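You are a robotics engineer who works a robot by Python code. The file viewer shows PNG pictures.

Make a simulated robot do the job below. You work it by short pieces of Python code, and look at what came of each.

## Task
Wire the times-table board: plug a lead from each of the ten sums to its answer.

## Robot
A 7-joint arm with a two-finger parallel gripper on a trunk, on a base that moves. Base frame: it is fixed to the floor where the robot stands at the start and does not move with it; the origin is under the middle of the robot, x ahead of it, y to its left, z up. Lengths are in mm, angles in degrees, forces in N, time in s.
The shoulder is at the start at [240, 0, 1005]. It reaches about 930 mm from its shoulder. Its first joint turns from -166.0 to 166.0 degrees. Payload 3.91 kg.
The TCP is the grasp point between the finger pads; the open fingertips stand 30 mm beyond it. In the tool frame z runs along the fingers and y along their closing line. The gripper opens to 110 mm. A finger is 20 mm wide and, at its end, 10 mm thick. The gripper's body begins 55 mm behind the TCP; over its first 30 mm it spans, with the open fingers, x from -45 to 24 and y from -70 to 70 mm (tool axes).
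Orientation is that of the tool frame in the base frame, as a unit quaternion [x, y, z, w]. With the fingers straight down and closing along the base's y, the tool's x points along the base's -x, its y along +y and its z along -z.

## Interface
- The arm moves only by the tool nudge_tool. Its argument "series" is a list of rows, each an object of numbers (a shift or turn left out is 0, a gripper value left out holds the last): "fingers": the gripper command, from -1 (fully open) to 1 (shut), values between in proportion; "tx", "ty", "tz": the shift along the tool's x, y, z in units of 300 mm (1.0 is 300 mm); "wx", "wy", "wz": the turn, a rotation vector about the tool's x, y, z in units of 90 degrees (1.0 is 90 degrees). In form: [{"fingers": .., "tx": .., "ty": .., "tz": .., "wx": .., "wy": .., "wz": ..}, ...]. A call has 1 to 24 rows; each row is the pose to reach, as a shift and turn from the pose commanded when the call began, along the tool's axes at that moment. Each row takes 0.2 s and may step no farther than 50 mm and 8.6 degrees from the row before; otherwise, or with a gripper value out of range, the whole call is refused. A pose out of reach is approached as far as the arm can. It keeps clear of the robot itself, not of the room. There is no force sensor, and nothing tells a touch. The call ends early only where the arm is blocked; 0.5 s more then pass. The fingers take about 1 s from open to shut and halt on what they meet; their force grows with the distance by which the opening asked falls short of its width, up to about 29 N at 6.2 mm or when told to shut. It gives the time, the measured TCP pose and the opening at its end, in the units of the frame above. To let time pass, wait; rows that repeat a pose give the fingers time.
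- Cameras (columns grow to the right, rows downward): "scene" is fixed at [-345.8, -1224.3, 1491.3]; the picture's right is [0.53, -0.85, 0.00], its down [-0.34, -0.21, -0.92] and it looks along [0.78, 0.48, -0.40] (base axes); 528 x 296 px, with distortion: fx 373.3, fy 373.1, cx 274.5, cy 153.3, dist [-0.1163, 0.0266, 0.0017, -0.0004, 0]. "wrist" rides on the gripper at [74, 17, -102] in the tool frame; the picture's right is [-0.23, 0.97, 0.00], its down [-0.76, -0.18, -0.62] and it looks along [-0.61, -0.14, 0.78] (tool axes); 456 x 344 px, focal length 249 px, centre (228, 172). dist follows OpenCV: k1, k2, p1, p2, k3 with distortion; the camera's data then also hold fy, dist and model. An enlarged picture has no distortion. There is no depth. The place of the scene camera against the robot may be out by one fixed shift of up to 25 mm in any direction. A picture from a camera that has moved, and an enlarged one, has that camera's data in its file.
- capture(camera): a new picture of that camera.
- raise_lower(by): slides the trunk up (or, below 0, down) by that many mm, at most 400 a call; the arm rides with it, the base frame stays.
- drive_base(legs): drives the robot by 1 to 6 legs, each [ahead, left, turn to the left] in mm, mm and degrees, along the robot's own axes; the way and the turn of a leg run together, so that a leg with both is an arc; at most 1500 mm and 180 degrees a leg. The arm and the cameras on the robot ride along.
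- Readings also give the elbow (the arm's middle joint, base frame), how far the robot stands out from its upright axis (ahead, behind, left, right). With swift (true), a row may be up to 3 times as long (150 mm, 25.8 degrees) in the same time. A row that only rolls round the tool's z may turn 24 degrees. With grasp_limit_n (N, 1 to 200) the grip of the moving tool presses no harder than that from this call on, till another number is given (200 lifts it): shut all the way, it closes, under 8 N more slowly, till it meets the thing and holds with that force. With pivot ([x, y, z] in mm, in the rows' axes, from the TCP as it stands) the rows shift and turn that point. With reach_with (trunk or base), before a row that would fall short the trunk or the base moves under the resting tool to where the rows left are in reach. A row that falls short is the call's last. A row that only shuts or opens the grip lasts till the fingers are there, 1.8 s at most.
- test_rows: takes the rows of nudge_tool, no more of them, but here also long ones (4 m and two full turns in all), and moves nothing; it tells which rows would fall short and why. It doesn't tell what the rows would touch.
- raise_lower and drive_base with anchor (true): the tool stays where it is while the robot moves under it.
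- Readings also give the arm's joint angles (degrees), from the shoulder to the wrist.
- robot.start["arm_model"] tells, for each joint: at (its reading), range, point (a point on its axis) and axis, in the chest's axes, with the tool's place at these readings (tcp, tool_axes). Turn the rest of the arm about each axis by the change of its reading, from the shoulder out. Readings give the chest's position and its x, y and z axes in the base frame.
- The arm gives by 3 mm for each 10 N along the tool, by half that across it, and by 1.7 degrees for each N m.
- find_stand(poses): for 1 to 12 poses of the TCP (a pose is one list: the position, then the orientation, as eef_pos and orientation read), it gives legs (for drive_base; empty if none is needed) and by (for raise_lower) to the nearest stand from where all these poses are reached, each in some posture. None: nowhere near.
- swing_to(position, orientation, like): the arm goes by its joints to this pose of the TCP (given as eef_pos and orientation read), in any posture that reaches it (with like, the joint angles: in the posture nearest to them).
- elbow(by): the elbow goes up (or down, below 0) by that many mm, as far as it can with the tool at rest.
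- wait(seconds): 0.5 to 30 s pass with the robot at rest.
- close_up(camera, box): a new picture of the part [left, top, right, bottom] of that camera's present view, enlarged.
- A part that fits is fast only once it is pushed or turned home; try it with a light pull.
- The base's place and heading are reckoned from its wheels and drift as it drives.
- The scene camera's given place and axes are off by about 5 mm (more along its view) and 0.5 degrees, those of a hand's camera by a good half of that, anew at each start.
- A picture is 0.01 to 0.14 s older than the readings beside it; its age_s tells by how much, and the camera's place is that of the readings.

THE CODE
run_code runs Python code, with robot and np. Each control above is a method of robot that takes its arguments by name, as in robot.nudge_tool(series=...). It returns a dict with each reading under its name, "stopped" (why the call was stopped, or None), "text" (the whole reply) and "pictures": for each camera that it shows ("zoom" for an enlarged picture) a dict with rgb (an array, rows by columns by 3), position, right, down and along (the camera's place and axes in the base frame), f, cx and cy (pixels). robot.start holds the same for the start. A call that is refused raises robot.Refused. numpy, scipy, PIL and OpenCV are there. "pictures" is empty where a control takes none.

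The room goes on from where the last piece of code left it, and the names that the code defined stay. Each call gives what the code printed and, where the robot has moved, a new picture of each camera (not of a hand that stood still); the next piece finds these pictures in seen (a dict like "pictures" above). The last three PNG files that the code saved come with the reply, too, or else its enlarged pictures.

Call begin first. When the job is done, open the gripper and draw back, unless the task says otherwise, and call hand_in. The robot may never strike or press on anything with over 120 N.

Request:
begin()

```text
The code runs in /workdir/runs/start0.
time_s: 0.0
eef_pos: [372.5, -394.4, 1083.6]
orientation: [0.0, 1.0, 0.0, 0.0]
width: 110.1
joint angles: [14.9, 110.5, 61.9, 102.8, 62.0, 110.6, 51.9]
elbow: [552.4, -114.4, 1147.2]
trunk travel left (down, up): [-520.0, 162.0]
robot x, y, heading: [-3.0, -0.3, 0.0]
stands out: [625.0, 340.0, 340.0, 465.0]
chest position: [140.8, 0.9, 1005.7]
chest axes: [[1.0, 0.0, 0.0], [0.0, 1.0, 0.0], [0.0, 0.0, 1.0]]
at 0 s; pictures: scene, wrist
```

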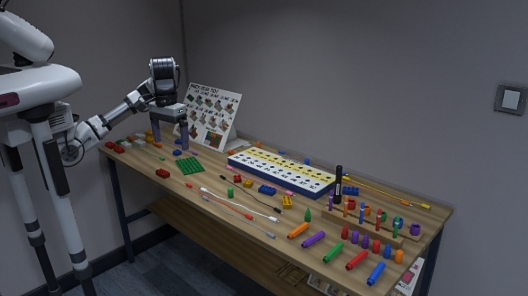

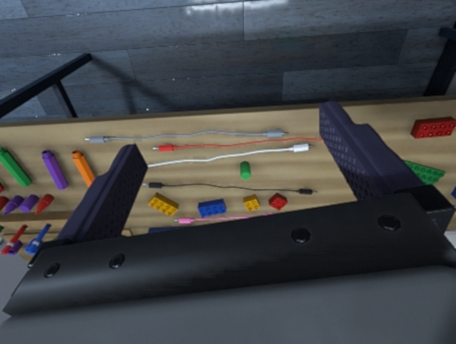

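```python
import json
for k,v in robot.start.items():
    if k!='pictures': print(k, v)
for k,p in robot.start['pictures'].items():
    print(k,{a:b for a,b in p.items() if a!='rgb'})
r=robot.close_up(camera='scene',box=[210,130,350,210])
r=robot.close_up(camera='scene',box=[170,160,330,250])
r=robot.close_up(camera='scene',box=[290,140,450,230])
```

```text
stopped None
text time_s: 0.0
eef_pos: [372.5, -394.4, 1083.6]
orientation: [0.0, 1.0, 0.0, 0.0]
width: 110.1
joint angles: [14.9, 110.5, 61.9, 102.8, 62.0, 110.6, 51.9]
elbow: [552.4, -114.4, 1147.2]
trunk travel left (down, up): [-520.0, 162.0]
robot x, y, heading: [-3.0, -0.3, 0.0]
stands out: [625.0, 340.0, 340.0, 465.0]
chest position: [140.8, 0.9, 1005.7]
chest axes: [[1.0, 0.0, 0.0], [0.0, 1.0, 0.0], [0.0, 0.0, 1.0]]
time_s 0.0
eef_pos [372.5, -394.4, 1083.6]
orientation [0.0, 1.0, 0.0, 0.0]
width 110.1
joint angles [14.9, 110.5, 61.9, 102.8, 62.0, 110.6, 51.9]
elbow [552.4, -114.4, 1147.2]
trunk travel left (down, up) [-520.0, 162.0]
robot x, y, heading [-3.0, -0.3, 0.0]
stands out [625.0, 340.0, 340.0, 465.0]
chest position [140.8, 0.9, 1005.7]
chest axes [[1.0, 0.0, 0.0], [0.0, 1.0, 0.0], [0.0, 0.0, 1.0]]
arm_model {'at': [14.86, 110.53, 61.86, 102.82, 61.95, 110.63, 51.93], 'range': [[-164.0, 164.0], [-66.0, 124.0], [-147.0, 147.0], [2.0, 147.0], [-164.0, 164.0], [-115.0, 115.0], [-172.0, 172.0]], 'point': [[100.0, 0.0, 100.0], [100.0, 0.0, 0.0], [197.8, -25.9, 37.9], [412.2, -115.0, 141.9], [373.9, -214.5, 198.0], [232.6, -394.7, 284.4], [232.5, -394.8, 214.4]], 'axis': [[0.0, 0.0, -1.0], [-0.2564, -0.9666, 0.0], [0.9052, -0.2401, 0.3508], [0.178, -0.5351, -0.8258], [-0.5772, -0.7364, 0.3528], [0.7871, -0.6169, 0.0], [-0.0003, -0.0004, -1.0]], 'slides': [False, False, False, False, False, False, False],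 'tcp': [232.5, -394.8, 79.4], 'tool_axes': [[-1.0, 0.0004, 0.0003], [0.0004, 1.0, -0.0004], [-0.0003, -0.0004, -1.0]]}
scene {'position': array([ -345.8, -1224.3,  1491.3]), 'right': array([ 0.5284, -0.849 ,  0.    ]), 'down': array([-0.342 , -0.2129, -0.9153]), 'along': array([ 0.7771,  0.4836, -0.4028]), 'f': 373.3, 'cx': 274.5, 'cy': 153.3, 'fy': 373.1, 'dist': array([-0.1163,  0.0266,  0.0017, -0.0004,  0.    ]), 'model': 'radial', 'age_s': 0.035}
wrist {'position': array([ 298.4, -378. , 1187.8]), 'right': array([ 2.269e-01,  9.740e-01, -3.000e-04]), 'down': array([ 0.7622, -0.1773,  0.6225]), 'along': array([ 0.6062, -0.1415, -0.7826]), 'f': 249.3, 'cx': 228.0, 'cy': 172.0, 'age_s': 0.05}
at 0 s; pictures: 002_zoom.png, 003_zoom.png, 004_zoom.png
```

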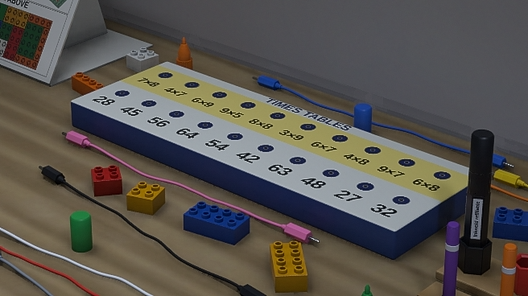

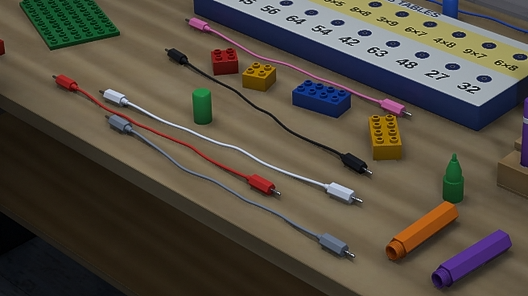

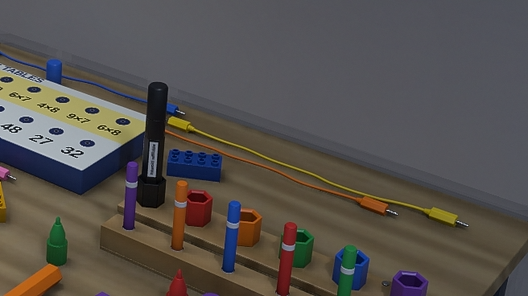

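```python
r=robot.close_up(camera='scene',box=[90,100,250,190])
r=robot.close_up(camera='scene',box=[220,135,310,185])
r=robot.close_up(camera='scene',box=[270,155,360,205])
```

```text
at 0 s; pictures: 005_zoom.png, 006_zoom.png, 007_zoom.png
```

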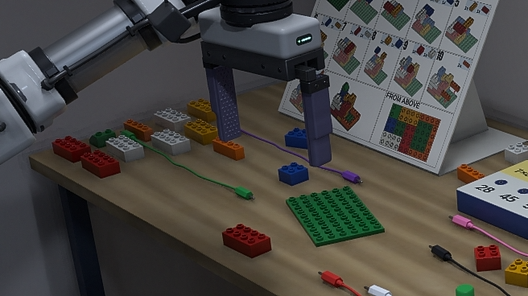

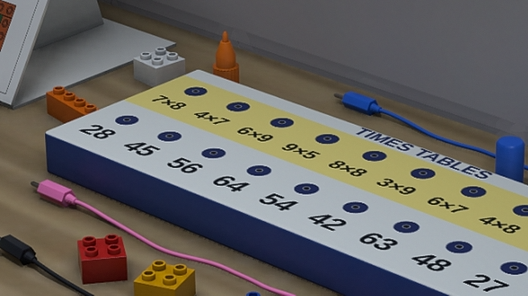

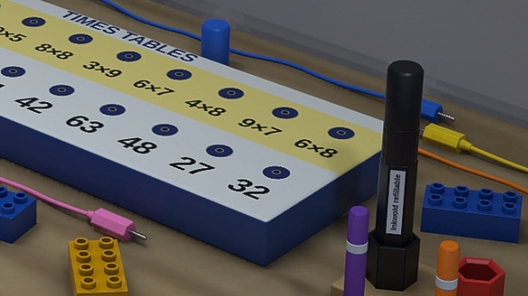

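```python
import cv2, numpy as np
from scipy.spatial.transform import Rotation as Rot, Slerp
from PIL import Image, ImageDraw
np.set_printoptions(precision=2, suppress=True, linewidth=150)
def ray(p,u,v):
    fy=p.get('fy',p['f'])
    if 'dist' in p and p['dist'] is not None:
        K=np.array([[p['f'],0,p['cx']],[0,fy,p['cy']],[0,0,1]])
        x,y=cv2.undistortPoints(np.array([[[u,v]]],float),K,np.array(p['dist'],float))[0,0]
    else:
        x,y=(u-p['cx'])/p['f'],(v-p['cy'])/fy
    d=np.array(p['along'])+x*np.array(p['right'])+y*np.array(p['down'])
    return np.array(p['position'],float),d/np.linalg.norm(d)
def onz(p,u,v,z):
    o,d=ray(p,u,v); return o+d*(z-o[2])/d[2]
def proj(p,X):
    X=np.atleast_2d(np.array(X,float))-np.array(p['position'])
    c=np.stack([X@p['right'],X@p['down'],X@p['along']],1)
    fy=p.get('fy',p['f'])
    if 'dist' in p and p['dist'] is not None:
        K=np.array([[p['f'],0,p['cx']],[0,fy,p['cy']],[0,0,1]])
        return cv2.projectPoints(c,np.zeros(3),np.zeros(3),K,np.array(p['dist'],float))[0][:,0]
    return np.stack([p['cx']+p['f']*c[:,0]/c[:,2],p['cy']+fy*c[:,1]/c[:,2]],1)
def tri(obs):
    A=np.zeros((3,3));b=np.zeros(3);rs=[]
    for p,u,v in obs:
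        o,d=ray(p,u,v);M=np.eye(3)-np.outer(d,d);A+=M;b+=M@o;rs.append((o,M))
    X=np.linalg.solve(A,b)
    return X,[round(float(np.linalg.norm(M@(X-o))),2) for o,M in rs]
S0=robot.start['pictures']['scene'];W0=robot.start['pictures']['wrist']
print(tri([(S0,230.5,192.5),(W0,245,169)]))
print(tri([(S0,162.5,173),(W0,432,128)]))
print(tri([(S0,271.5,234.5),(W0,97,139)]))
print(tri([(S0,205,198),(W0,276,133)]))
print(tri([(S0,237.5,178.5),(W0,278,202)]))
print(r['pictures']['zoom'].keys(), {a:b for a,b in r['pictures']['zoom'].items() if a!='rgb'})
```

```text
(array([ 624.42, -417.86,  773.26]), [3.94, 3.94])
(array([608.55, -57.46, 769.74]), [2.49, 2.49])
(array([ 491.02, -689.25,  764.26]), [3.58, 3.58])
(array([ 560.42, -343.24,  758.45]), [3.0, 3.0])
(array([ 747.9 , -359.19,  763.64]), [2.83, 2.83])
dict_keys(['position', 'right', 'down', 'along', 'f', 'cx', 'cy', 'age_s', 'rgb']) {'position': array([ -345.8, -1224.3,  1491.3]), 'right': array([ 0.53, -0.85,  0.  ]), 'down': array([-0.34, -0.21, -0.92]), 'along': array([ 0.78,  0.48, -0.4 ]), 'f': 2172.3, 'cx': 26.3, 'cy': -8.5, 'age_s': 0.035}
at 0 s; pictures: none, as the robot has not moved
```

```python
def ortho(p,z,x0,x1,y0,y1,s,grid=50):
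    # image: up=+x, right=-y
    xs=np.arange(x1,x0,-1/s);ys=np.arange(y1,y0,-1/s)
    Y,X=np.meshgrid(ys,xs)
    P=np.stack([X.ravel(),Y.ravel(),np.full(X.size,z)],1)-np.array(p['position'])
    c=np.stack([P@p['right'],P@p['down'],P@p['along']],1)
    x=c[:,0]/c[:,2];y=c[:,1]/c[:,2]
    if 'dist' in p:
        k1,k2,p1,p2,k3=p['dist'];r2=x*x+y*y;k=1+k1*r2+k2*r2*r2
        x,y=x*k+2*p1*x*y+p2*(r2+2*x*x),y*k+p1*(r2+2*y*y)+2*p2*x*y
    u=p['cx']+p['f']*x;v=p['cy']+p.get('fy',p['f'])*y
    u[c[:,2]<=0]=-10
    im=cv2.remap(np.ascontiguousarray(p['rgb']),u.reshape(X.shape).astype(np.float32),v.reshape(X.shape).astype(np.float32),cv2.INTER_CUBIC)
    if grid:
        for gx in np.arange(np.ceil(x0/grid)*grid,x1,grid):
            r_=int((x1-gx)*s);cv2.line(im,(0,r_),(12,r_),(255,255,0),1);cv2.putText(im,str(int(gx)),(14,r_+4),0,0.4,(255,255,0),1)
            for gy in np.arange(np.ceil(y0/grid)*grid,y1,grid):
                cv2.drawMarker(im,(int((y1-gy)*s),r_),(0,255,255),cv2.MARKER_CROSS,5,1)
        for gy in np.arange(np.ceil(y0/grid)*grid,y1,grid):
            c_=int((y1-gy)*s);cv2.putText(im,str(int(gy)),(c_-15,12),0,0.4,(255,255,0),1)
    return im
def save(im,name): Image.fromarray(im).save(name)
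acc=None
for box in [[90,100,266,199],[190,120,366,219],[280,140,456,239],[170,170,346,269],[280,197,456,296]]:
    p=robot.close_up(camera='scene',box=box)['pictures']['zoom']
    im=ortho(p,752,350,1200,-1250,500,0.8,grid=0)
    if acc is None: acc=im
    else:
        m=cv2.erode((im.sum(2)>0).astype(np.uint8),np.ones((5,5)))>0; acc[m]=im[m]
g=ortho(dict(p,rgb=p['rgb']*0),752,350,1200,-1250,500,0.8,grid=100)
m=g.sum(2)>0;acc[m]=g[m]
save(acc,'top.png')
```

```text
at 0 s; pictures: top.png
```

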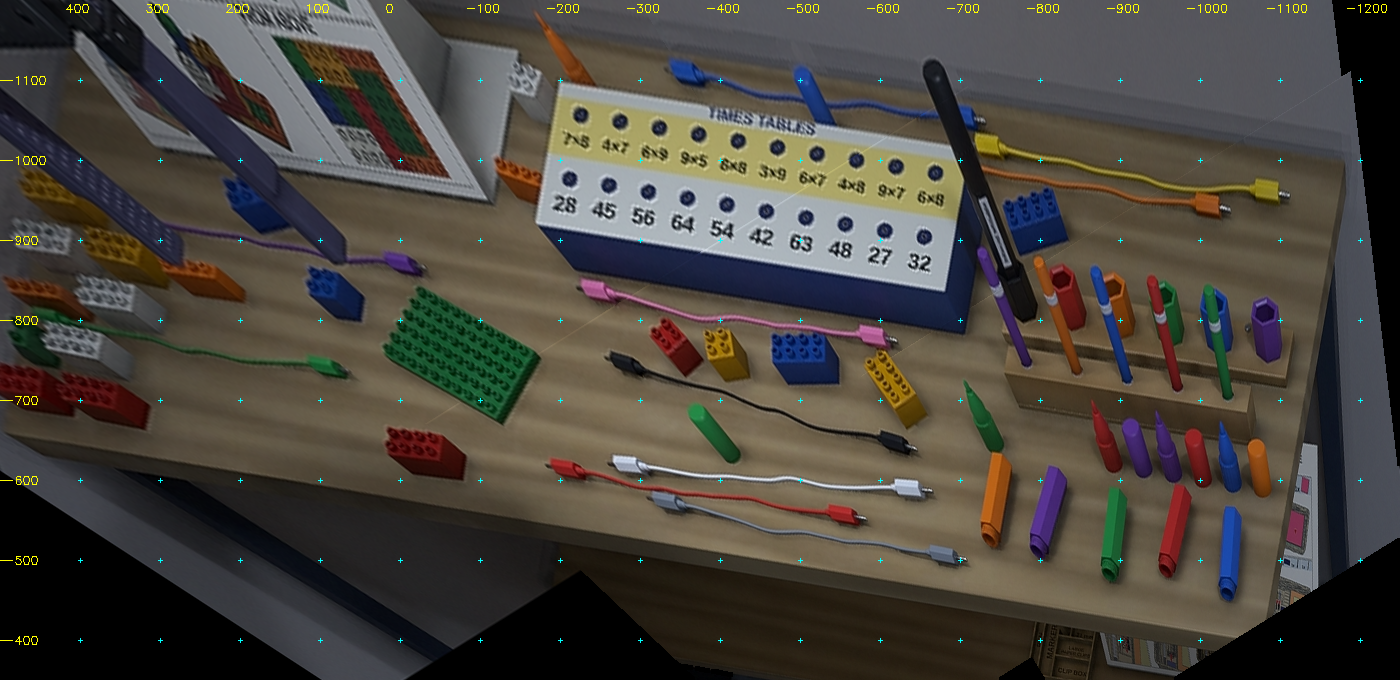

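```python
for uv in [(20,124),(110,118),(230,109),(310,104),(440,96)]:
    print(onz(W0,*uv,752))
ST={'r':robot.start,'g':-1.0}
def upd(r):
    ST['r']=r
    if r.get('stopped'): print('STOPPED:',r['stopped'])
    return r
def pose():
    r=ST['r']; return np.array(r['eef_pos'],float),Rot.from_quat(r['orientation'])
def w2g(w): return float(np.clip(1-2*w/110.,-1,1))
def rows_for(wps,p0,R0,step=45,astep=8.0,g=None,ease=True):
    rows=[];pp,Rp=p0,R0
    for (p,R) in wps:
        p=np.array(p,float)
        d=np.linalg.norm(p-pp);a=np.degrees((Rp.inv()*R).magnitude())
        n=max(1,int(np.ceil(max(d/step,a/astep))))
        rv=(Rp.inv()*R).as_rotvec()
        for i in range(1,n+1):
            t=i/n
            rows.append((pp+(p-pp)*t,Rp*Rot.from_rotvec(rv*t)))
        pp,Rp=p,R
    return rows
def torow(p,R,p0,R0,g=None):
    t=R0.inv().apply(p-p0)/300;w=np.degrees((R0.inv()*R).as_rotvec())/90
    d=dict(tx=t[0],ty=t[1],tz=t[2],wx=w[0],wy=w[1],wz=w[2])
    if g is not None: d['fingers']=g
    return {k:float(v) for k,v in d.items()}
def path(wps,step=45,astep=8.0,g=None,verbose=True,**kw):
    p0,R0=pose()
    rows=rows_for(wps,p0,R0,step,astep)
    if g is not None: ST['g']=g
    while rows:
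        ch,rows=rows[:24],rows[24:]
        r=upd(robot.nudge_tool(series=[torow(p,R,p0,R0,ST['g']) for p,R in ch],**kw))
        p0,R0=ch[-1]
        pm,Rm=pose()
        e=np.linalg.norm(pm-p0);ea=np.degrees((Rm.inv()*R0).magnitude())
        if r.get('stopped') or e>6 or ea>3:
            print('!! short: err',pm-p0,ea,r['text']);return False
    if verbose: print('at',pm,'err',pm-p0,round(ea,2),'w',r['width'],'q',r['joint angles'])
    return True
def go(p,R=None,**kw):
    if R is None: R=pose()[1]
    return path([(p,R)],**kw)
def test(wps):
    p0,R0=pose()
    r=robot.test_rows(series=[torow(np.array(p,float),R,p0,R0) for p,R in wps]);print(r['text']);return r
def frame(z,x):
    z=np.array(z,float);z/=np.linalg.norm(z);x=np.array(x,float);x=x-z*(x@z);x/=np.linalg.norm(x)
    return Rot.from_matrix(np.stack([x,np.cross(z,x),z],1))
def hdir(a): return np.array([np.cos(np.radians(a)),np.sin(np.radians(a)),0])
UP=np.array([0,0,1.])
def tilt(az,t,flip=False):
    # fingers point toward azimuth az, t deg from straight down; camera on the upper side (or lower if flip)
    a=hdir(az);t=np.radians(t)
    z=a*np.sin(t)-UP*np.cos(t);x=a*np.cos(t)+UP*np.sin(t)
    return frame(z,-x if flip else x)
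print(tilt(180,0).as_quat())
r=robot.find_stand(poses=[[900,-470,900]+list(tilt(-9,40).as_quat())]);print(r['text'])
```

```text
[ 428.89 -822.4   752.  ]
[ 456.94 -646.01  752.  ]
[ 491.01 -419.21  752.  ]
[ 514.78 -274.03  752.  ]
[552.36 -46.06 752.  ]
[ 0.  1.  0. -0.]
legs: [[150.0, -75.0, 0.0]]
by: 0.0
at 0 s; pictures: scene, wrist
```

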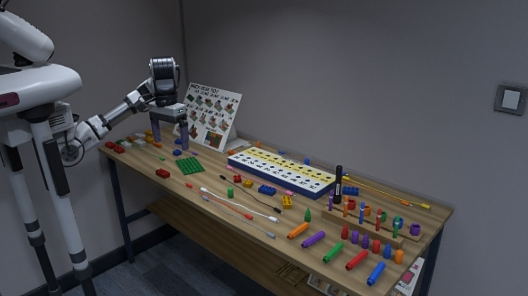

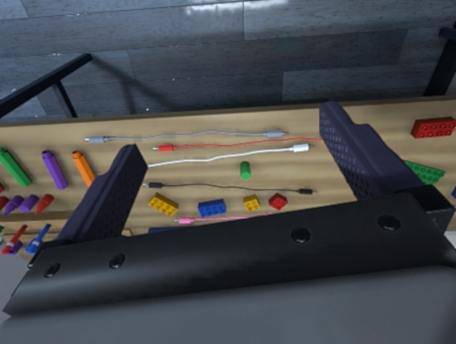

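```python
r=upd(robot.raise_lower(by=120));print(r['text'])
r=upd(robot.drive_base(legs=[[0,0,-9.0],[135,-300,0]]));print(r['text'])
```

```text
time_s: 2.0
eef_pos: [371.9, -395.5, 1204.5]
orientation: [0.0, 1.0, 0.0, 0.0]
width: 110.1
joint angles: [14.9, 110.6, 61.8, 102.7, 61.9, 110.7, 52.0]
elbow: [551.5, -116.0, 1267.8]
trunk travel left (down, up): [-640.0, 42.0]
robot x, y, heading: [-3.0, -0.3, 0.0]
stands out: [625.0, 340.0, 340.0, 465.0]
chest position: [139.3, 0.5, 1123.7]
chest axes: [[1.0, 0.0, -0.0001], [0.0, 1.0, 0.0], [0.0001, 0.0, 1.0]]
time_s: 5.8
eef_pos: [401.5, -757.9, 1203.9]
orientation: [0.075, 0.997, 0.0, 0.0]
width: 110.1
joint angles: [14.9, 110.7, 61.8, 102.7, 61.9, 110.7, 52.0]
elbow: [619.6, -506.3, 1268.2]
trunk travel left (down, up): [-639.0, 44.0]
robot x, y, heading: [86.1, -310.3, -8.5]
stands out: [625.0, 340.0, 340.0, 465.0]
chest position: [229.9, -331.0, 1124.5]
chest axes: [[0.9888, -0.1489, -0.0002], [0.1489, 0.9888, 0.0001], [0.0002, -0.0001, 1.0]]
at 6 s; pictures: scene, wrist
```

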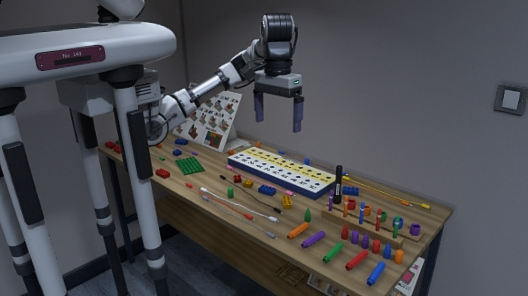

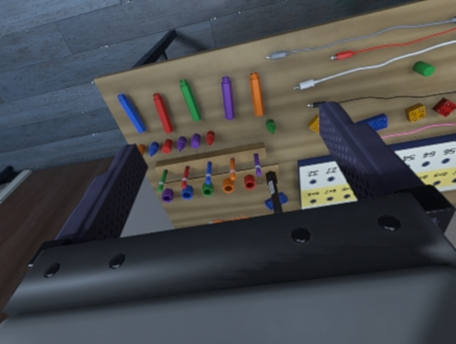

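```python
from scipy.optimize import least_squares
AM=robot.start['arm_model']
Q0=np.array(AM['at']);PT=np.array(AM['point']);AX=np.array(AM['axis']);AX/=np.linalg.norm(AX,axis=1)[:,None];RG=np.array(AM['range'])
TCP0=np.array(AM['tcp']);RT0=Rot.from_matrix(np.array(AM['tool_axes']).T)
def rodr(a,t):
    K=np.array([[0,-a[2],a[1]],[a[2],0,-a[0]],[-a[1],a[0],0]]);return np.eye(3)+np.sin(t)*K+(1-np.cos(t))*K@K
def chest(r=None):
    r=r or ST['r'];return np.array(r['chest position']),np.array(r['chest axes']).T
def fk(q,ch=None):
    c,C=ch or chest()
    R=np.eye(3);t=np.zeros(3);pts=[]
    for i in range(7):
        pts.append(R@PT[i]+t)
        Ri=rodr(AX[i],np.radians(q[i]-Q0[i]));t=R@(PT[i]-Ri@PT[i])+t;R=R@Ri
    return C@(R@TCP0+t)+c,C@R@RT0.as_matrix(),np.array(pts)@C.T+c
p,R,pts=fk(ST['r']['joint angles']);print(p,Rot.from_matrix(R).as_quat(),pts)
def ik(p,R,q0,ch=None,wq=0.02):
    Rm=R.as_matrix();q0=np.array(q0,float)
    def f(q):
        pp,RR,_=fk(q,ch);return np.r_[pp-p,200*Rot.from_matrix(Rm.T@RR).as_rotvec(),wq*(q-q0)]
    s=least_squares(f,np.clip(q0,RG[:,0]+1,RG[:,1]-1),bounds=(RG[:,0],RG[:,1]))
    return s.x,np.linalg.norm(s.fun[:6])
def iks(p,R,n=40,ch=None,seed=0):
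    rng=np.random.default_rng(seed);out=[]
    for i in range(n):
        q,e=ik(np.array(p,float),R,rng.uniform(RG[:,0],RG[:,1]),ch,wq=0.003)
        if e<1: out.append((np.min(np.minimum(q-RG[:,0],RG[:,1]-q)),q,fk(q,ch)[2][3]))
    out.sort(key=lambda a:-a[0]);return out
for m,q,e in iks([800,-450,1000],tilt(-9,38))[:14]: print(round(m),q.round(),e.round())
```

```text
[ 400.83 -756.01 1205.14] [ 0.08  1.   -0.    0.  ] [[ 328.8  -345.9  1224.48]
 [ 328.78 -345.89 1124.48]
 [ 421.5  -386.09 1162.66]
 [ 619.89 -506.12 1267.32]
 [ 567.21 -598.71 1323.57]
 [ 400.68 -755.78 1410.14]
 [ 400.65 -755.91 1340.14]]
15 [-60.  89.  83. 132. 122.  83. -71.] [ 578.  -84. 1122.]
15 [-60.  89.  83. 132. 122.  83. -71.] [ 578.  -84. 1121.]
15 [-59.  81.  79. 132. 125.  90. -67.] [ 581.  -92. 1076.]
15 [  67.   72.  -75.  132.   53.  -92. -126.] [ 446. -672. 1022.]
15 [-59.  79.  78. 132. -54. -91. 114.] [ 582.  -95. 1065.]
15 [-61. 106.  91. 132. -64. -68. 100.] [ 566.  -91. 1223.]
15 [  72.  108.  -92.  132. -114.   61.   73.] [ 422. -677. 1237.]
10 [-120.  -56.  116.  132. -136.  105.   42.] [ 468. -620.  935.]
4 [  71.  120.  -97.  132. -112.   50.   79.] [ 422. -648. 1300.]
3 [ 132.  -53. -119.  132.  143.  112.  -46.] [ 577. -180.  920.]
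1 [  70.  123.  -99.  132. -112.   47.   80.] [ 423. -639. 1314.]
1 [ 135.  -49. -123.  132.  147.  114.  -42.] [ 574. -200.  902.]
1 [-130.  -44.  129.  132.   33. -114. -149.] [ 489. -559.  880.]
0 [ -44.   48.   56.  132.  -32. -115.  140.] [ 573. -207.  897.]
at 6 s; pictures: none, as the robot has not moved
```

```python
def swing(p,R,like=None):
    kw={} if like is None else dict(like=[float(x) for x in like])
    r=upd(robot.swing_to(position=[float(x) for x in p],orientation=[float(x) for x in R.as_quat()],**kw))
    print('swung',r['eef_pos'],r['joint angles'],r['elbow'],r['time_s']);return r
swing([850,-450,1080],tilt(-9,38),like=[-55,95,83,125,120,80,-71])
```

```text
swung [850.7, -450.6, 1079.0] [-57.4, 98.0, 75.8, 119.9, 110.1, 81.2, -64.4] [587.0, -101.5, 1184.2] 8.9
at 9 s; pictures: scene, wrist
```

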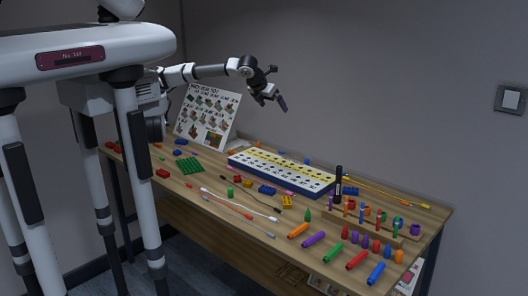

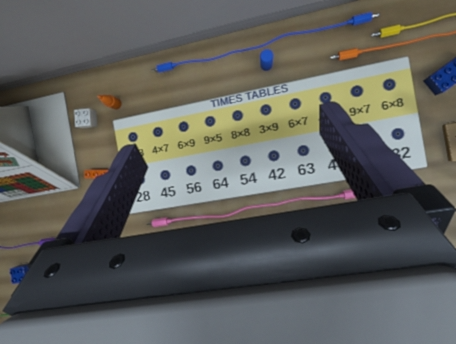

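```python
import time
t=time.time()
def zoom(cam,box):
    return robot.close_up(camera=cam,box=[float(b) for b in box])['pictures']['zoom']
z=zoom('scene',[215,45,315,120]);print(z['rgb'].shape,time.time()-t,z['f'],z['cx'],z['cy']);save(cv2.resize(z['rgb'],None,fx=2,fy=2,interpolation=cv2.INTER_CUBIC),'a.png')
z=zoom('wrist',[330,10,406,67]);print(z['rgb'].shape,time.time()-t,z['f'],z['cx'],z['cy']);save(cv2.resize(z['rgb'],None,fx=2,fy=2,interpolation=cv2.INTER_CUBIC),'b.png')
z=zoom('wrist',[200,90,276,147]);print(z['rgb'].shape,time.time()-t,z['f'],z['cx'],z['cy']);save(cv2.resize(z['rgb'],None,fx=2,fy=2,interpolation=cv2.INTER_CUBIC),'c.png')
print({a:b for a,b in z.items() if a!='rgb'});print({a:b for a,b in seen['wrist'].items() if a!='rgb'})
```

```text
(296, 528, 3) 0.6339547634124756 1444.1 301.2 425.0
(344, 456, 3) 1.3390648365020752 1495.7 -612.0 973.0
(344, 456, 3) 2.0343894958496094 1495.7 168.0 493.0
{'position': array([ 843.4, -467.4, 1205.2]), 'right': array([-0.33, -0.93, -0.14]), 'down': array([-0.94,  0.33,  0.02]), 'along': array([ 0.03,  0.14, -0.99]), 'f': 1495.7, 'cx': 168.0, 'cy': 493.0, 'age_s': 0.023}
{'position': array([ 843.4, -467.4, 1205.2]), 'right': array([-0.33, -0.93, -0.14]), 'down': array([-0.94,  0.33,  0.02]), 'along': array([ 0.03,  0.14, -0.99]), 'f': 249.3, 'cx': 228.0, 'cy': 172.0, 'age_s': 0.023}
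at 9 s; pictures: a.png, b.png, c.png
```

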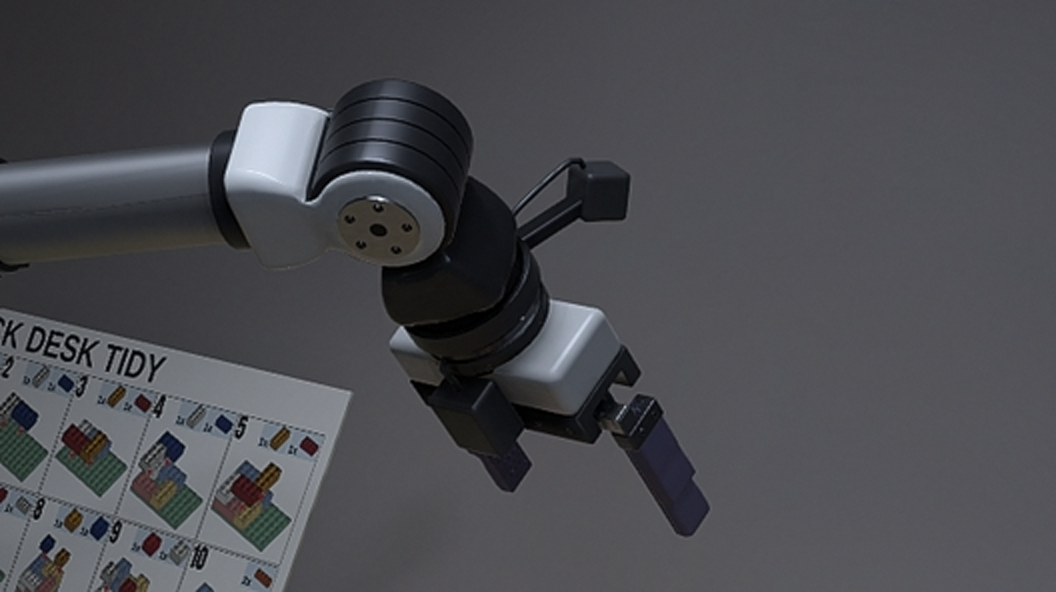

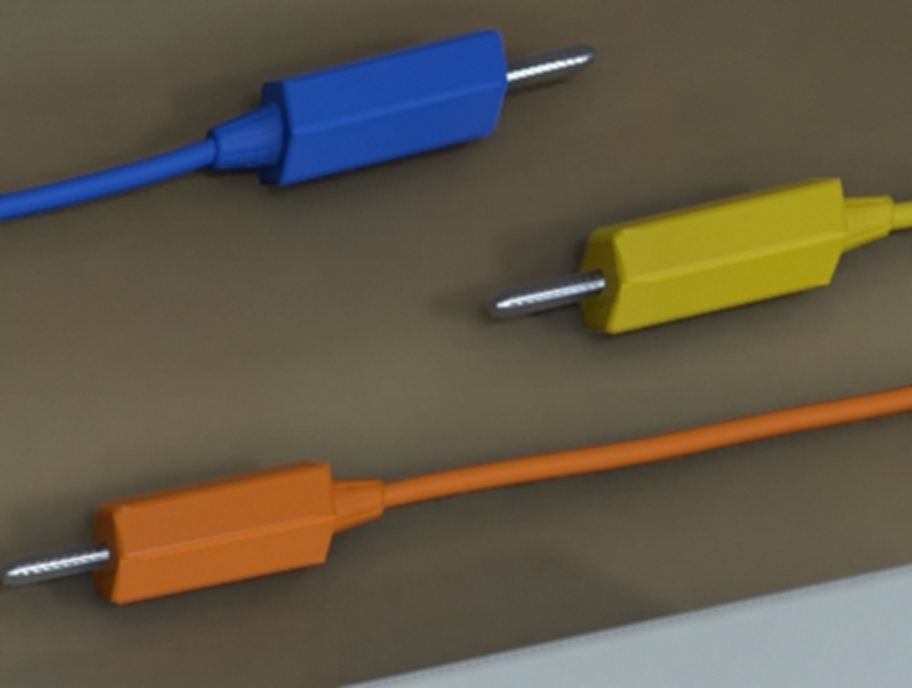

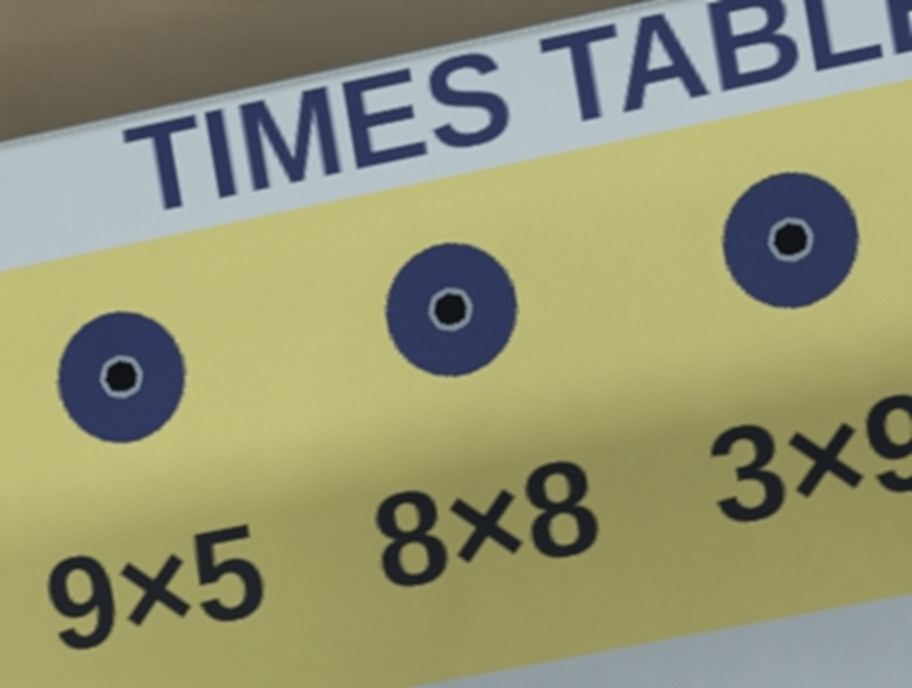

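```python
def mosaic(k=3,box=(0,0,456,230),cam='wrist'):
    # tiles of zoom k pasted in one virtual camera
    W,H=(456,344) if cam=='wrist' else (528,296)
    tw,th=W/k,H/k
    l,t,rr,bb=box
    nx=int(np.ceil((rr-l)/tw-1e-6));ny=int(np.ceil((bb-t)/th-0.02))
    tiles=[]
    for j in range(ny):
        for i in range(nx):
            x0=min(l+i*tw,W-tw);y0=min(t+j*th,H-th)
            tiles.append(zoom(cam,[x0,y0,x0+tw,y0+th]))
    z0=tiles[0];f=z0['f']
    offs=[(z0['cx']-z['cx']*f/z['f'],z0['cy']-z['cy']*f/z['f']) for z in tiles]
    Wd=int(round(max(o[0] for o in offs)))+W;Hd=int(round(max(o[1] for o in offs)))+H
    im=np.zeros((Hd,Wd,3),np.uint8)
    for z,o in zip(tiles,offs):
        s=f/z['f'];M=np.array([[s,0,o[0]],[0,s,o[1]]])
        w=cv2.warpAffine(z['rgb'],M,(Wd,Hd),flags=cv2.INTER_CUBIC,borderMode=cv2.BORDER_REPLICATE)
        m=cv2.warpAffine(np.ones((H,W),np.uint8),M,(Wd,Hd),flags=cv2.INTER_NEAREST)>0
        im[m]=w[m]
    out=dict(z0);out['rgb']=im;out['tcp']=pose();out['q']=ST['r']['joint angles'];return out
AZ=-9.0
Uv,Vv=hdir(AZ),hdir(AZ+90)
def T(u,v,z): return Uv*(u+552.8)+Vv*v+UP*z
def Ti(X): X=np.array(X,float);return np.stack([X@Uv-552.8,X@Vv,X[...,2]],-1)
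print(Ti(pose()[0]))
M=[mosaic()];save(M[0]['rgb'],'a.png')
go(T(130,-310,1080));M.append(mosaic());save(M[1]['rgb'],'b.png')
go(T(130,50,1080));M.append(mosaic());save(M[2]['rgb'],'c.png')
```

```text
[ 357.92 -311.97 1079.  ]
!! short: err [68.3 -8.2 -0.1] 0.2197514957833418 time_s: 10.3
eef_pos: [694.2, -421.2, 1079.9]
orientation: [0.942, -0.074, 0.325, 0.024]
width: 110.1
joint angles: [-70.7, 97.8, 65.5, 146.8, 102.4, 88.4, -77.3]
elbow: [523.3, -50.5, 1186.5]
out of reach, approached as far as the arm can: row 5 (row 5: joint 4 at its end (1 is at the shoulder); short by 34.0 mm and 0.0 degrees)
joints allow a turn about the tool's z of: [240.0, -100.0]
trunk travel left (down, up): [-639.0, 44.0]
robot x, y, heading: [86.2, -310.6, -8.5]
stands out: [639.0, 340.0, 385.0, 340.0]
chest position: [230.0, -331.3, 1124.3]
chest axes: [[0.9888, -0.1489, -0.0002], [0.1489, 0.9888, 0.0], [0.0002, -0.0001, 1.0]]
!! short: err [  13.28 -354.27    0.4 ] 0.44399658554784116 time_s: 10.8
eef_pos: [695.5, -411.7, 1080.4]
orientation: [0.943, -0.073, 0.322, 0.026]
width: 110.1
joint angles: [-72.8, 96.8, 64.9, 146.7, 101.6, 87.9, -75.0]
elbow: [511.8, -41.4, 1182.0]
out of reach, approached as far as the arm can: row 1 (row 1: joint 4 at its end (1 is at the shoulder); short by 31.0 mm and 0.0 degrees)
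joints allow a turn about the tool's z of: [250.0, -100.0]
trunk travel left (down, up): [-639.0, 44.0]
robot x, y, heading: [86.1, -310.5, -8.5]
stands out: [638.0, 340.0, 391.0, 340.0]
chest position: [229.6, -330.7, 1124.4]
chest axes: [[0.9889, -0.1489, 0.0003], [0.1489, 0.9889, -0.0005], [-0.0002, 0.0005, 1.0]]
at 11 s; pictures: scene, wrist, a.png, b.png, c.png
```

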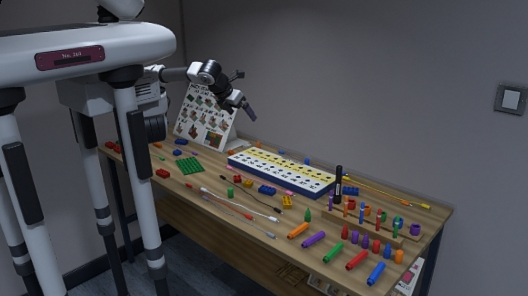

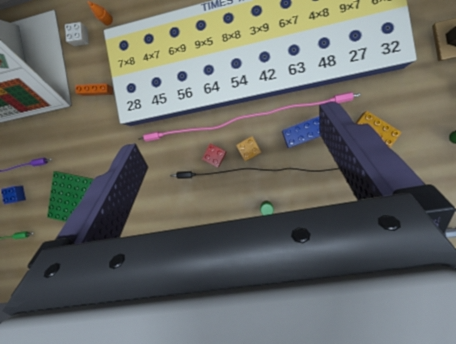

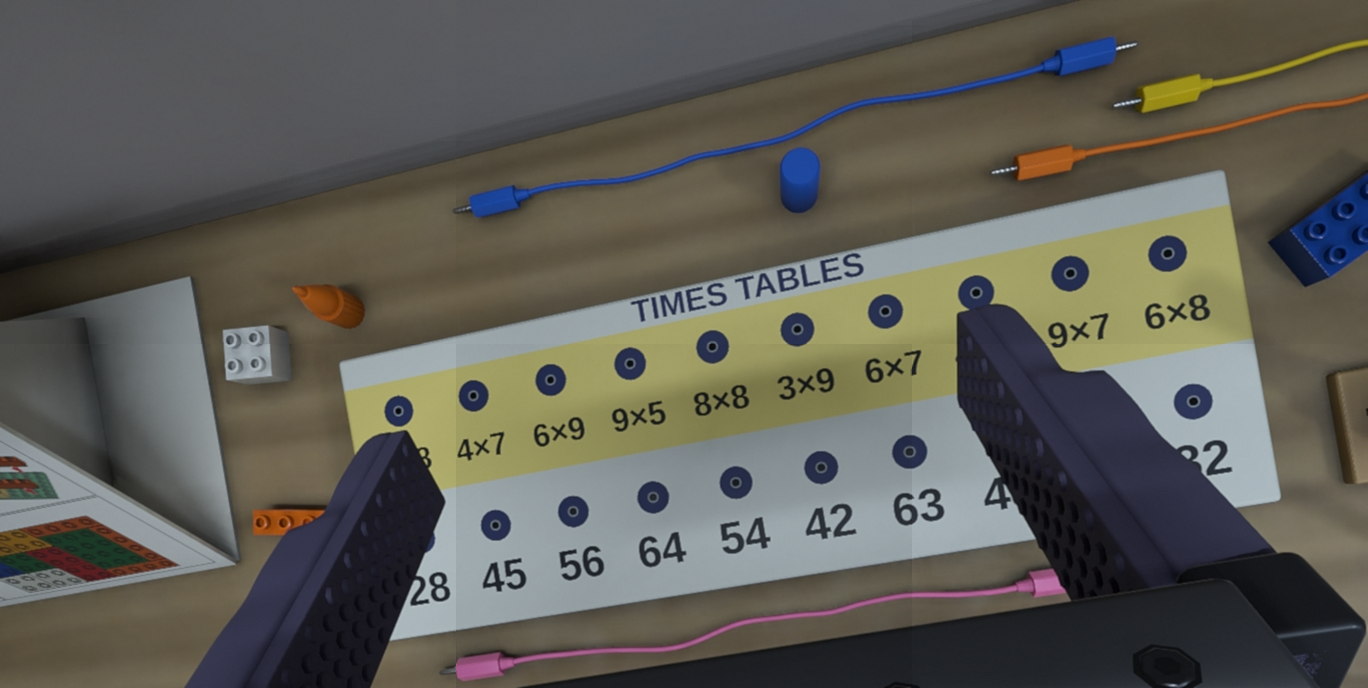

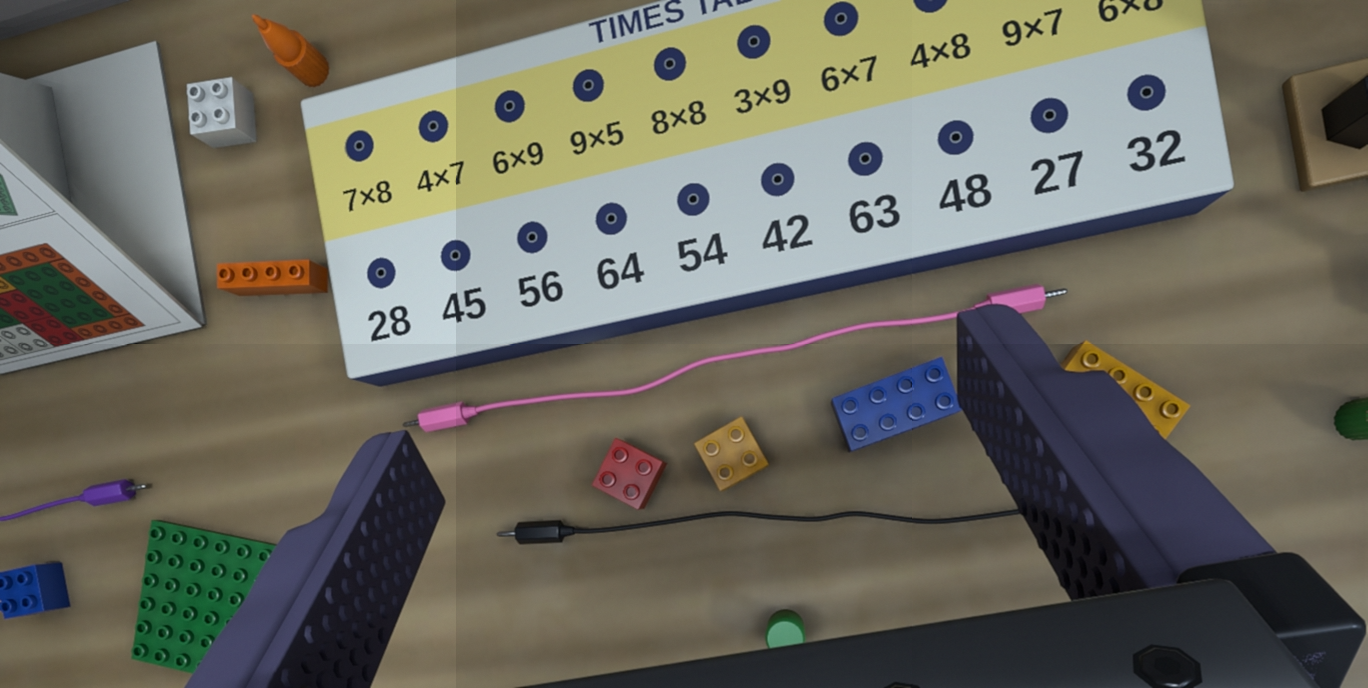

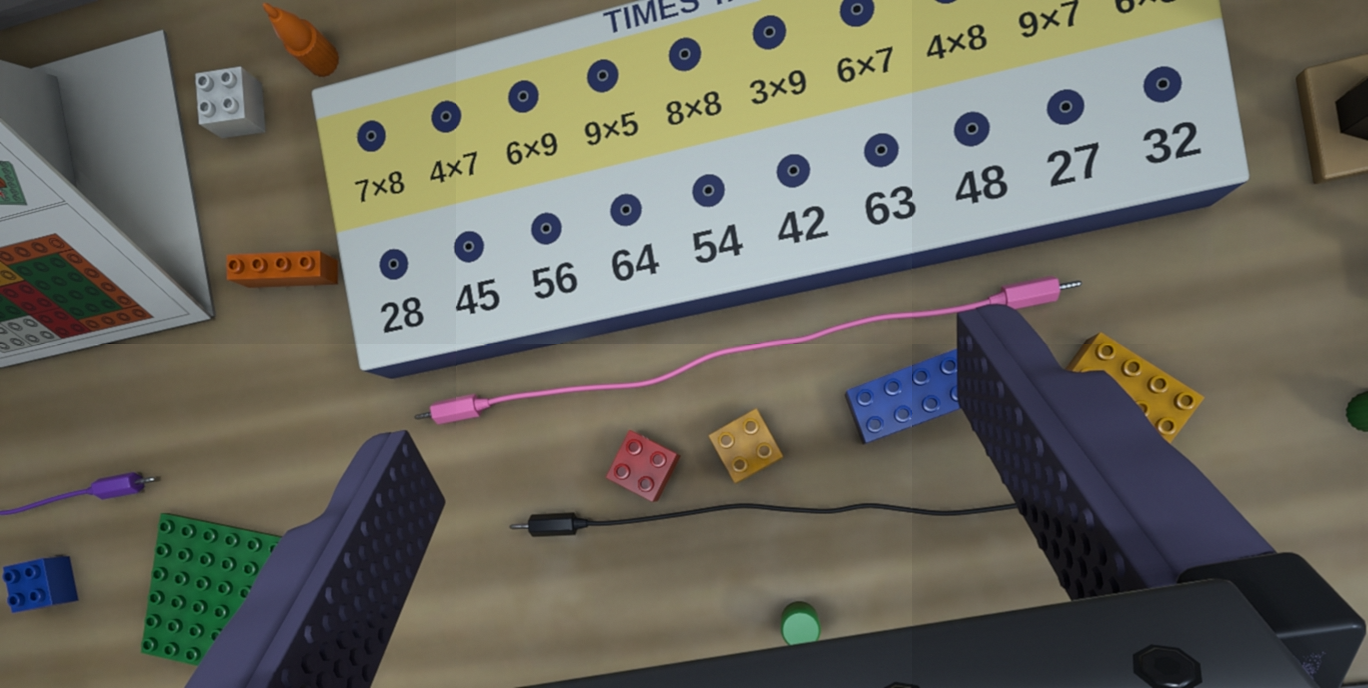

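```python
class Fail(Exception): pass
def go(p,R=None,**kw):
    if R is None: R=pose()[1]
    if not path([(p,R)],**kw): raise Fail()
def gos(wps,**kw):
    if not path(wps,**kw): raise Fail()
def sim(wps,q=None,p0=None,show=True):
    q=np.array(ST['r']['joint angles'] if q is None else q,float)
    P0,R0=pose() if p0 is None else p0
    worst=0;mm=999
    for p,R in rows_for(wps,P0,R0,40,8):
        q,e=ik(p,R,q,wq=0.05);worst=max(worst,e);mm=min(mm,np.min(np.minimum(q-RG[:,0],RG[:,1]-q)))
    if show: print('sim err',round(worst,1),'margin',round(mm),q.round(),'elbow',Ti(fk(q)[2][3]).round())
    return q,worst,mm
go(T(260,-310,1060),tilt(-9,10));M.append(mosaic());save(M[-1]['rgb'],'a.png')
go(T(260,-700,1060),tilt(-9,20));M.append(mosaic());save(M[-1]['rgb'],'b.png')
go(T(400,-700,1060),tilt(-9,36));M.append(mosaic());save(M[-1]['rgb'],'c.png')
```

```text
at [ 756.1 -434.9 1059.9] err [ 1.8  -1.57 -0.1 ] 0.25 w 110.1 q [-57.6, 99.6, 73.5, 119.3, 82.1, 95.0, -63.0]
at [ 691.3 -818.2 1060.9] err [-1.99  0.33  0.9 ] 0.38 w 110.1 q [3.1, 108.3, 89.3, 89.1, 91.6, 91.9, -91.3]
at [ 834.6 -842.7 1058.9] err [ 3.03 -2.27 -1.1 ] 0.37 w 110.1 q [6.0, 107.2, 97.5, 72.8, 107.1, 80.9, -80.6]
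at 15 s; pictures: scene, wrist, a.png, b.png, c.png
```

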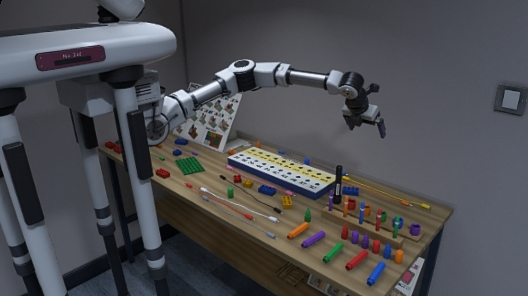

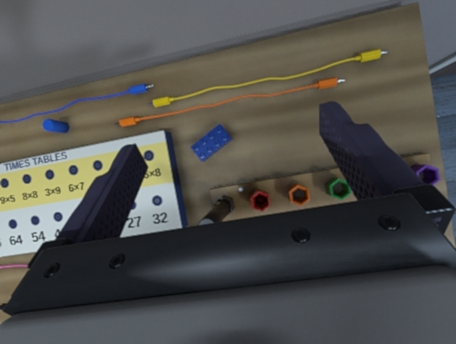

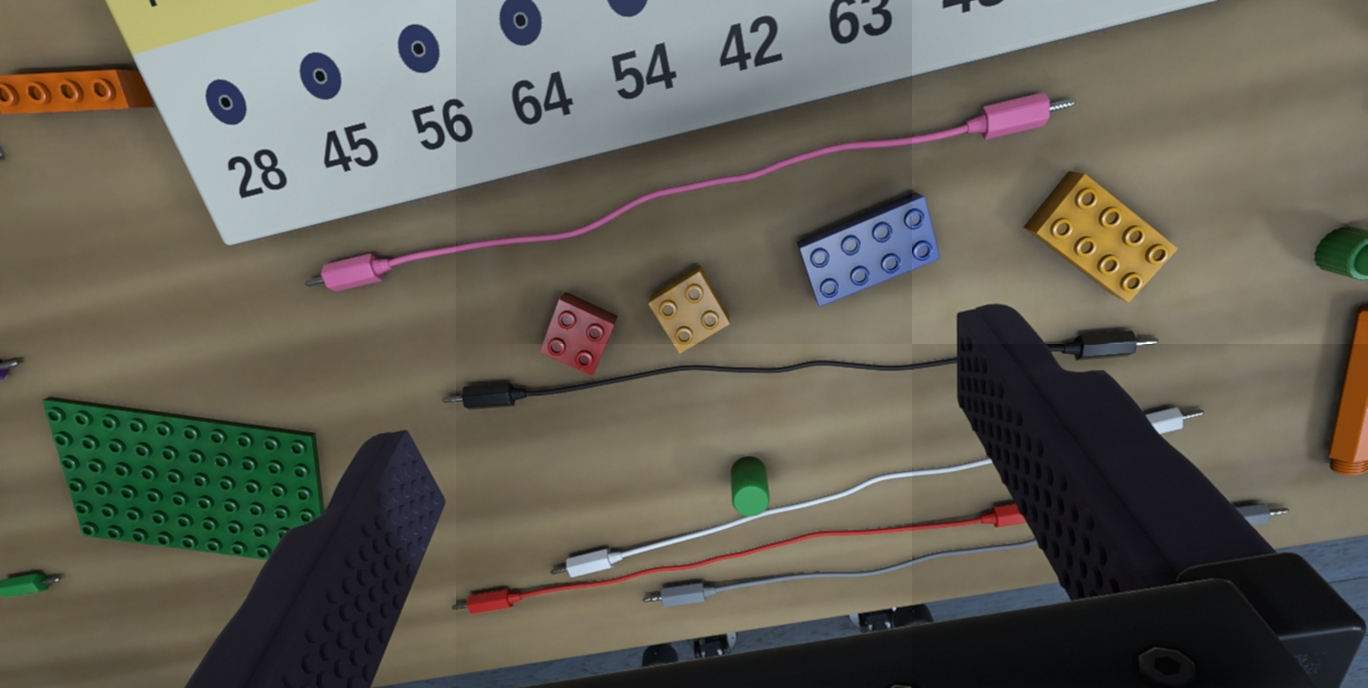

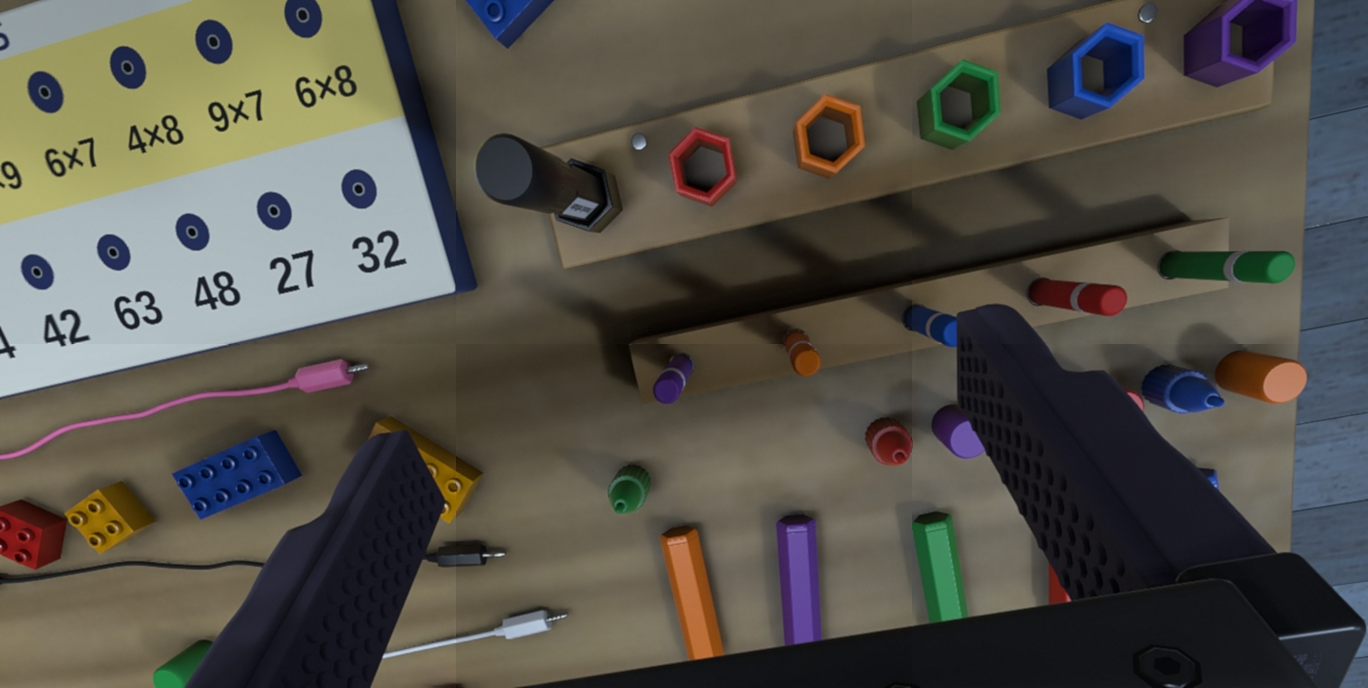

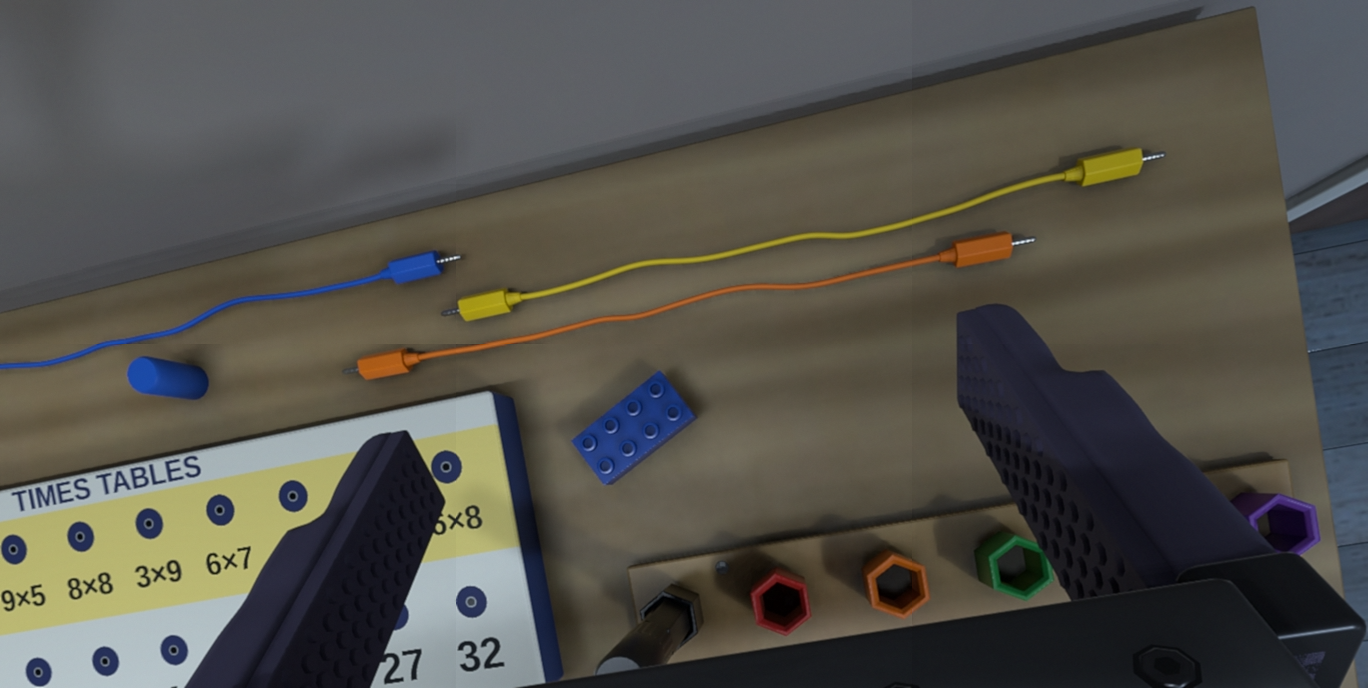

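```python
def onplane(p,u,v,n,c):
    o,d=ray(p,u,v); return o+d*(c-o@n)/(d@n)
b=onz(S0,222.5,152.5,752);print('card foot',Ti(b))
print('card top',Ti(onplane(S0,242,94,Vv,b@Vv)))
b2=onz(S0,172.5,134,752);print('card foot2',Ti(b2),Ti(onplane(S0,190,83,Vv,b2@Vv)))
print('marker top',Ti(tri([(M[4],510,168),(S0,339,167)])[0]))
for nm,obs in dict(s0=[(M[0],399,410),(M[1],359,146)],s9=[(M[0],1167,253),(M[5],446,466),(M[4],303,16)],a9=[(M[0],1193,401),(M[5],471,602),(M[4],359,189),(M[1],1146,92)],a0=[(M[1],381,273),(M[3],226,102)]).items():
    X,e=tri(obs);print(nm,Ti(X),e)
for nm,obs in dict(pinkR=[(M[1],1066,292),(M[3],1074,102),(M[4],367,368)],blueR=[(M[0],1137,44),(M[5],460,257)],pinkL=[(M[0],441,673),(M[1],404,424),(M[3],306,283)]).items():
    X,e=tri(obs);print(nm,Ti(X),e)
for uv in [(0,312),(400,215),(800,118),(1255,6)]: print('back',Ti(onz(M[5],*uv,750)))
```

```text
card foot [406.04  37.64 752.  ]
card top [ 553.73   37.64 1019.32]
card foot2 [395.67 447.73 752.  ] [ 545.86  447.73 1016.18]
marker top [ 337.53 -654.63  919.14]
s0 [ 447.45 -110.89  786.2 ] [0.16, 0.16]
s9 [ 441.59 -537.28  791.44] [1.56, 1.34, 2.17]
a9 [ 365.11 -537.2   792.17] [1.65, 1.23, 1.95, 0.45]
a0 [ 367.4  -113.23  793.31] [0.68, 0.68]
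pinkR [ 279.15 -493.51  765.11] [0.04, 0.58, 0.55]
blueR [ 564.09 -557.12  760.7 ] [0.81, 0.81]
pinkL [283.82 -94.37 761.58] [1.01, 0.66, 1.52]
back [ 602.49 -234.3   750.  ]
back [ 600.3  -520.79  750.  ]
back [ 598.44 -764.04  750.  ]
back [ 597.46 -999.78  750.  ]
at 15 s; pictures: none, as the robot has not moved
```

```python
CMD={'p':pose()[0],'R':pose()[1]};RES=[]
def cmd(): return CMD['p'].copy(),CMD['R']
def resync():
    CMD['p'],CMD['R']=pose();RES.clear()
def path(wps,step=45,astep=8.0,g=None,verbose=True,tol=6,**kw):
    p0,R0=cmd()
    rows=rows_for(wps,p0,R0,step,astep)
    if g is not None: ST['g']=g
    while rows:
        ch,rows=rows[:24],rows[24:]
        r=upd(robot.nudge_tool(series=[torow(p,R,p0,R0,ST['g']) for p,R in ch],**kw))
        p0,R0=ch[-1];CMD['p'],CMD['R']=p0,R0
        pm,Rm=pose()
        e=np.linalg.norm(pm-p0);rv=np.degrees((Rm*R0.inv()).as_rotvec());ea=np.linalg.norm(rv)
        if r.get('stopped') or 'out of reach' in r['text'] or e>tol or ea>4:
            print('!! short: err',pm-p0,ea,r['text'])
            if r.get('stopped') or 'out of reach' in r['text']: resync()
            return False
        RES.append(np.r_[pm-p0,rv])
    if verbose: print('at',Ti(pm),'err',pm-p0,rv,'w',r['width'],'q',np.round(r['joint angles']))
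    return True
def go(p,R=None,**kw):
    if R is None: R=cmd()[1]
    if not path([(p,R)],**kw): raise Fail()
def swing(p,R,like=None):
    kw={} if like is None else dict(like=[float(x) for x in like])
    r=upd(robot.swing_to(position=[float(x) for x in p],orientation=[float(x) for x in R.as_quat()],**kw))
    CMD['p'],CMD['R']=np.array(p,float),R;RES.clear()
    print('swung',Ti(r['eef_pos']),pose()[0]-p,r['joint angles'],Ti(r['elbow']),r['time_s'])
    if r.get('stopped') or np.linalg.norm(pose()[0]-p)>6: resync();raise Fail()
w=[(T(330,-300,1090),tilt(-9,20)),(T(270,200,1100),tilt(-9,15))]
q,_,_=sim(w[:1]);sim(w)
```

```text
sim err 0.0 margin 14 [-57. 107.  77. 112.  86.  85. -57.] elbow [  38.  -18. 1236.]
sim err 0.0 margin 14 [-83.  99.  75.  63.  84.  93.  18.] elbow [ -97.   58. 1188.]
at 15 s; pictures: none, as the robot has not moved
```

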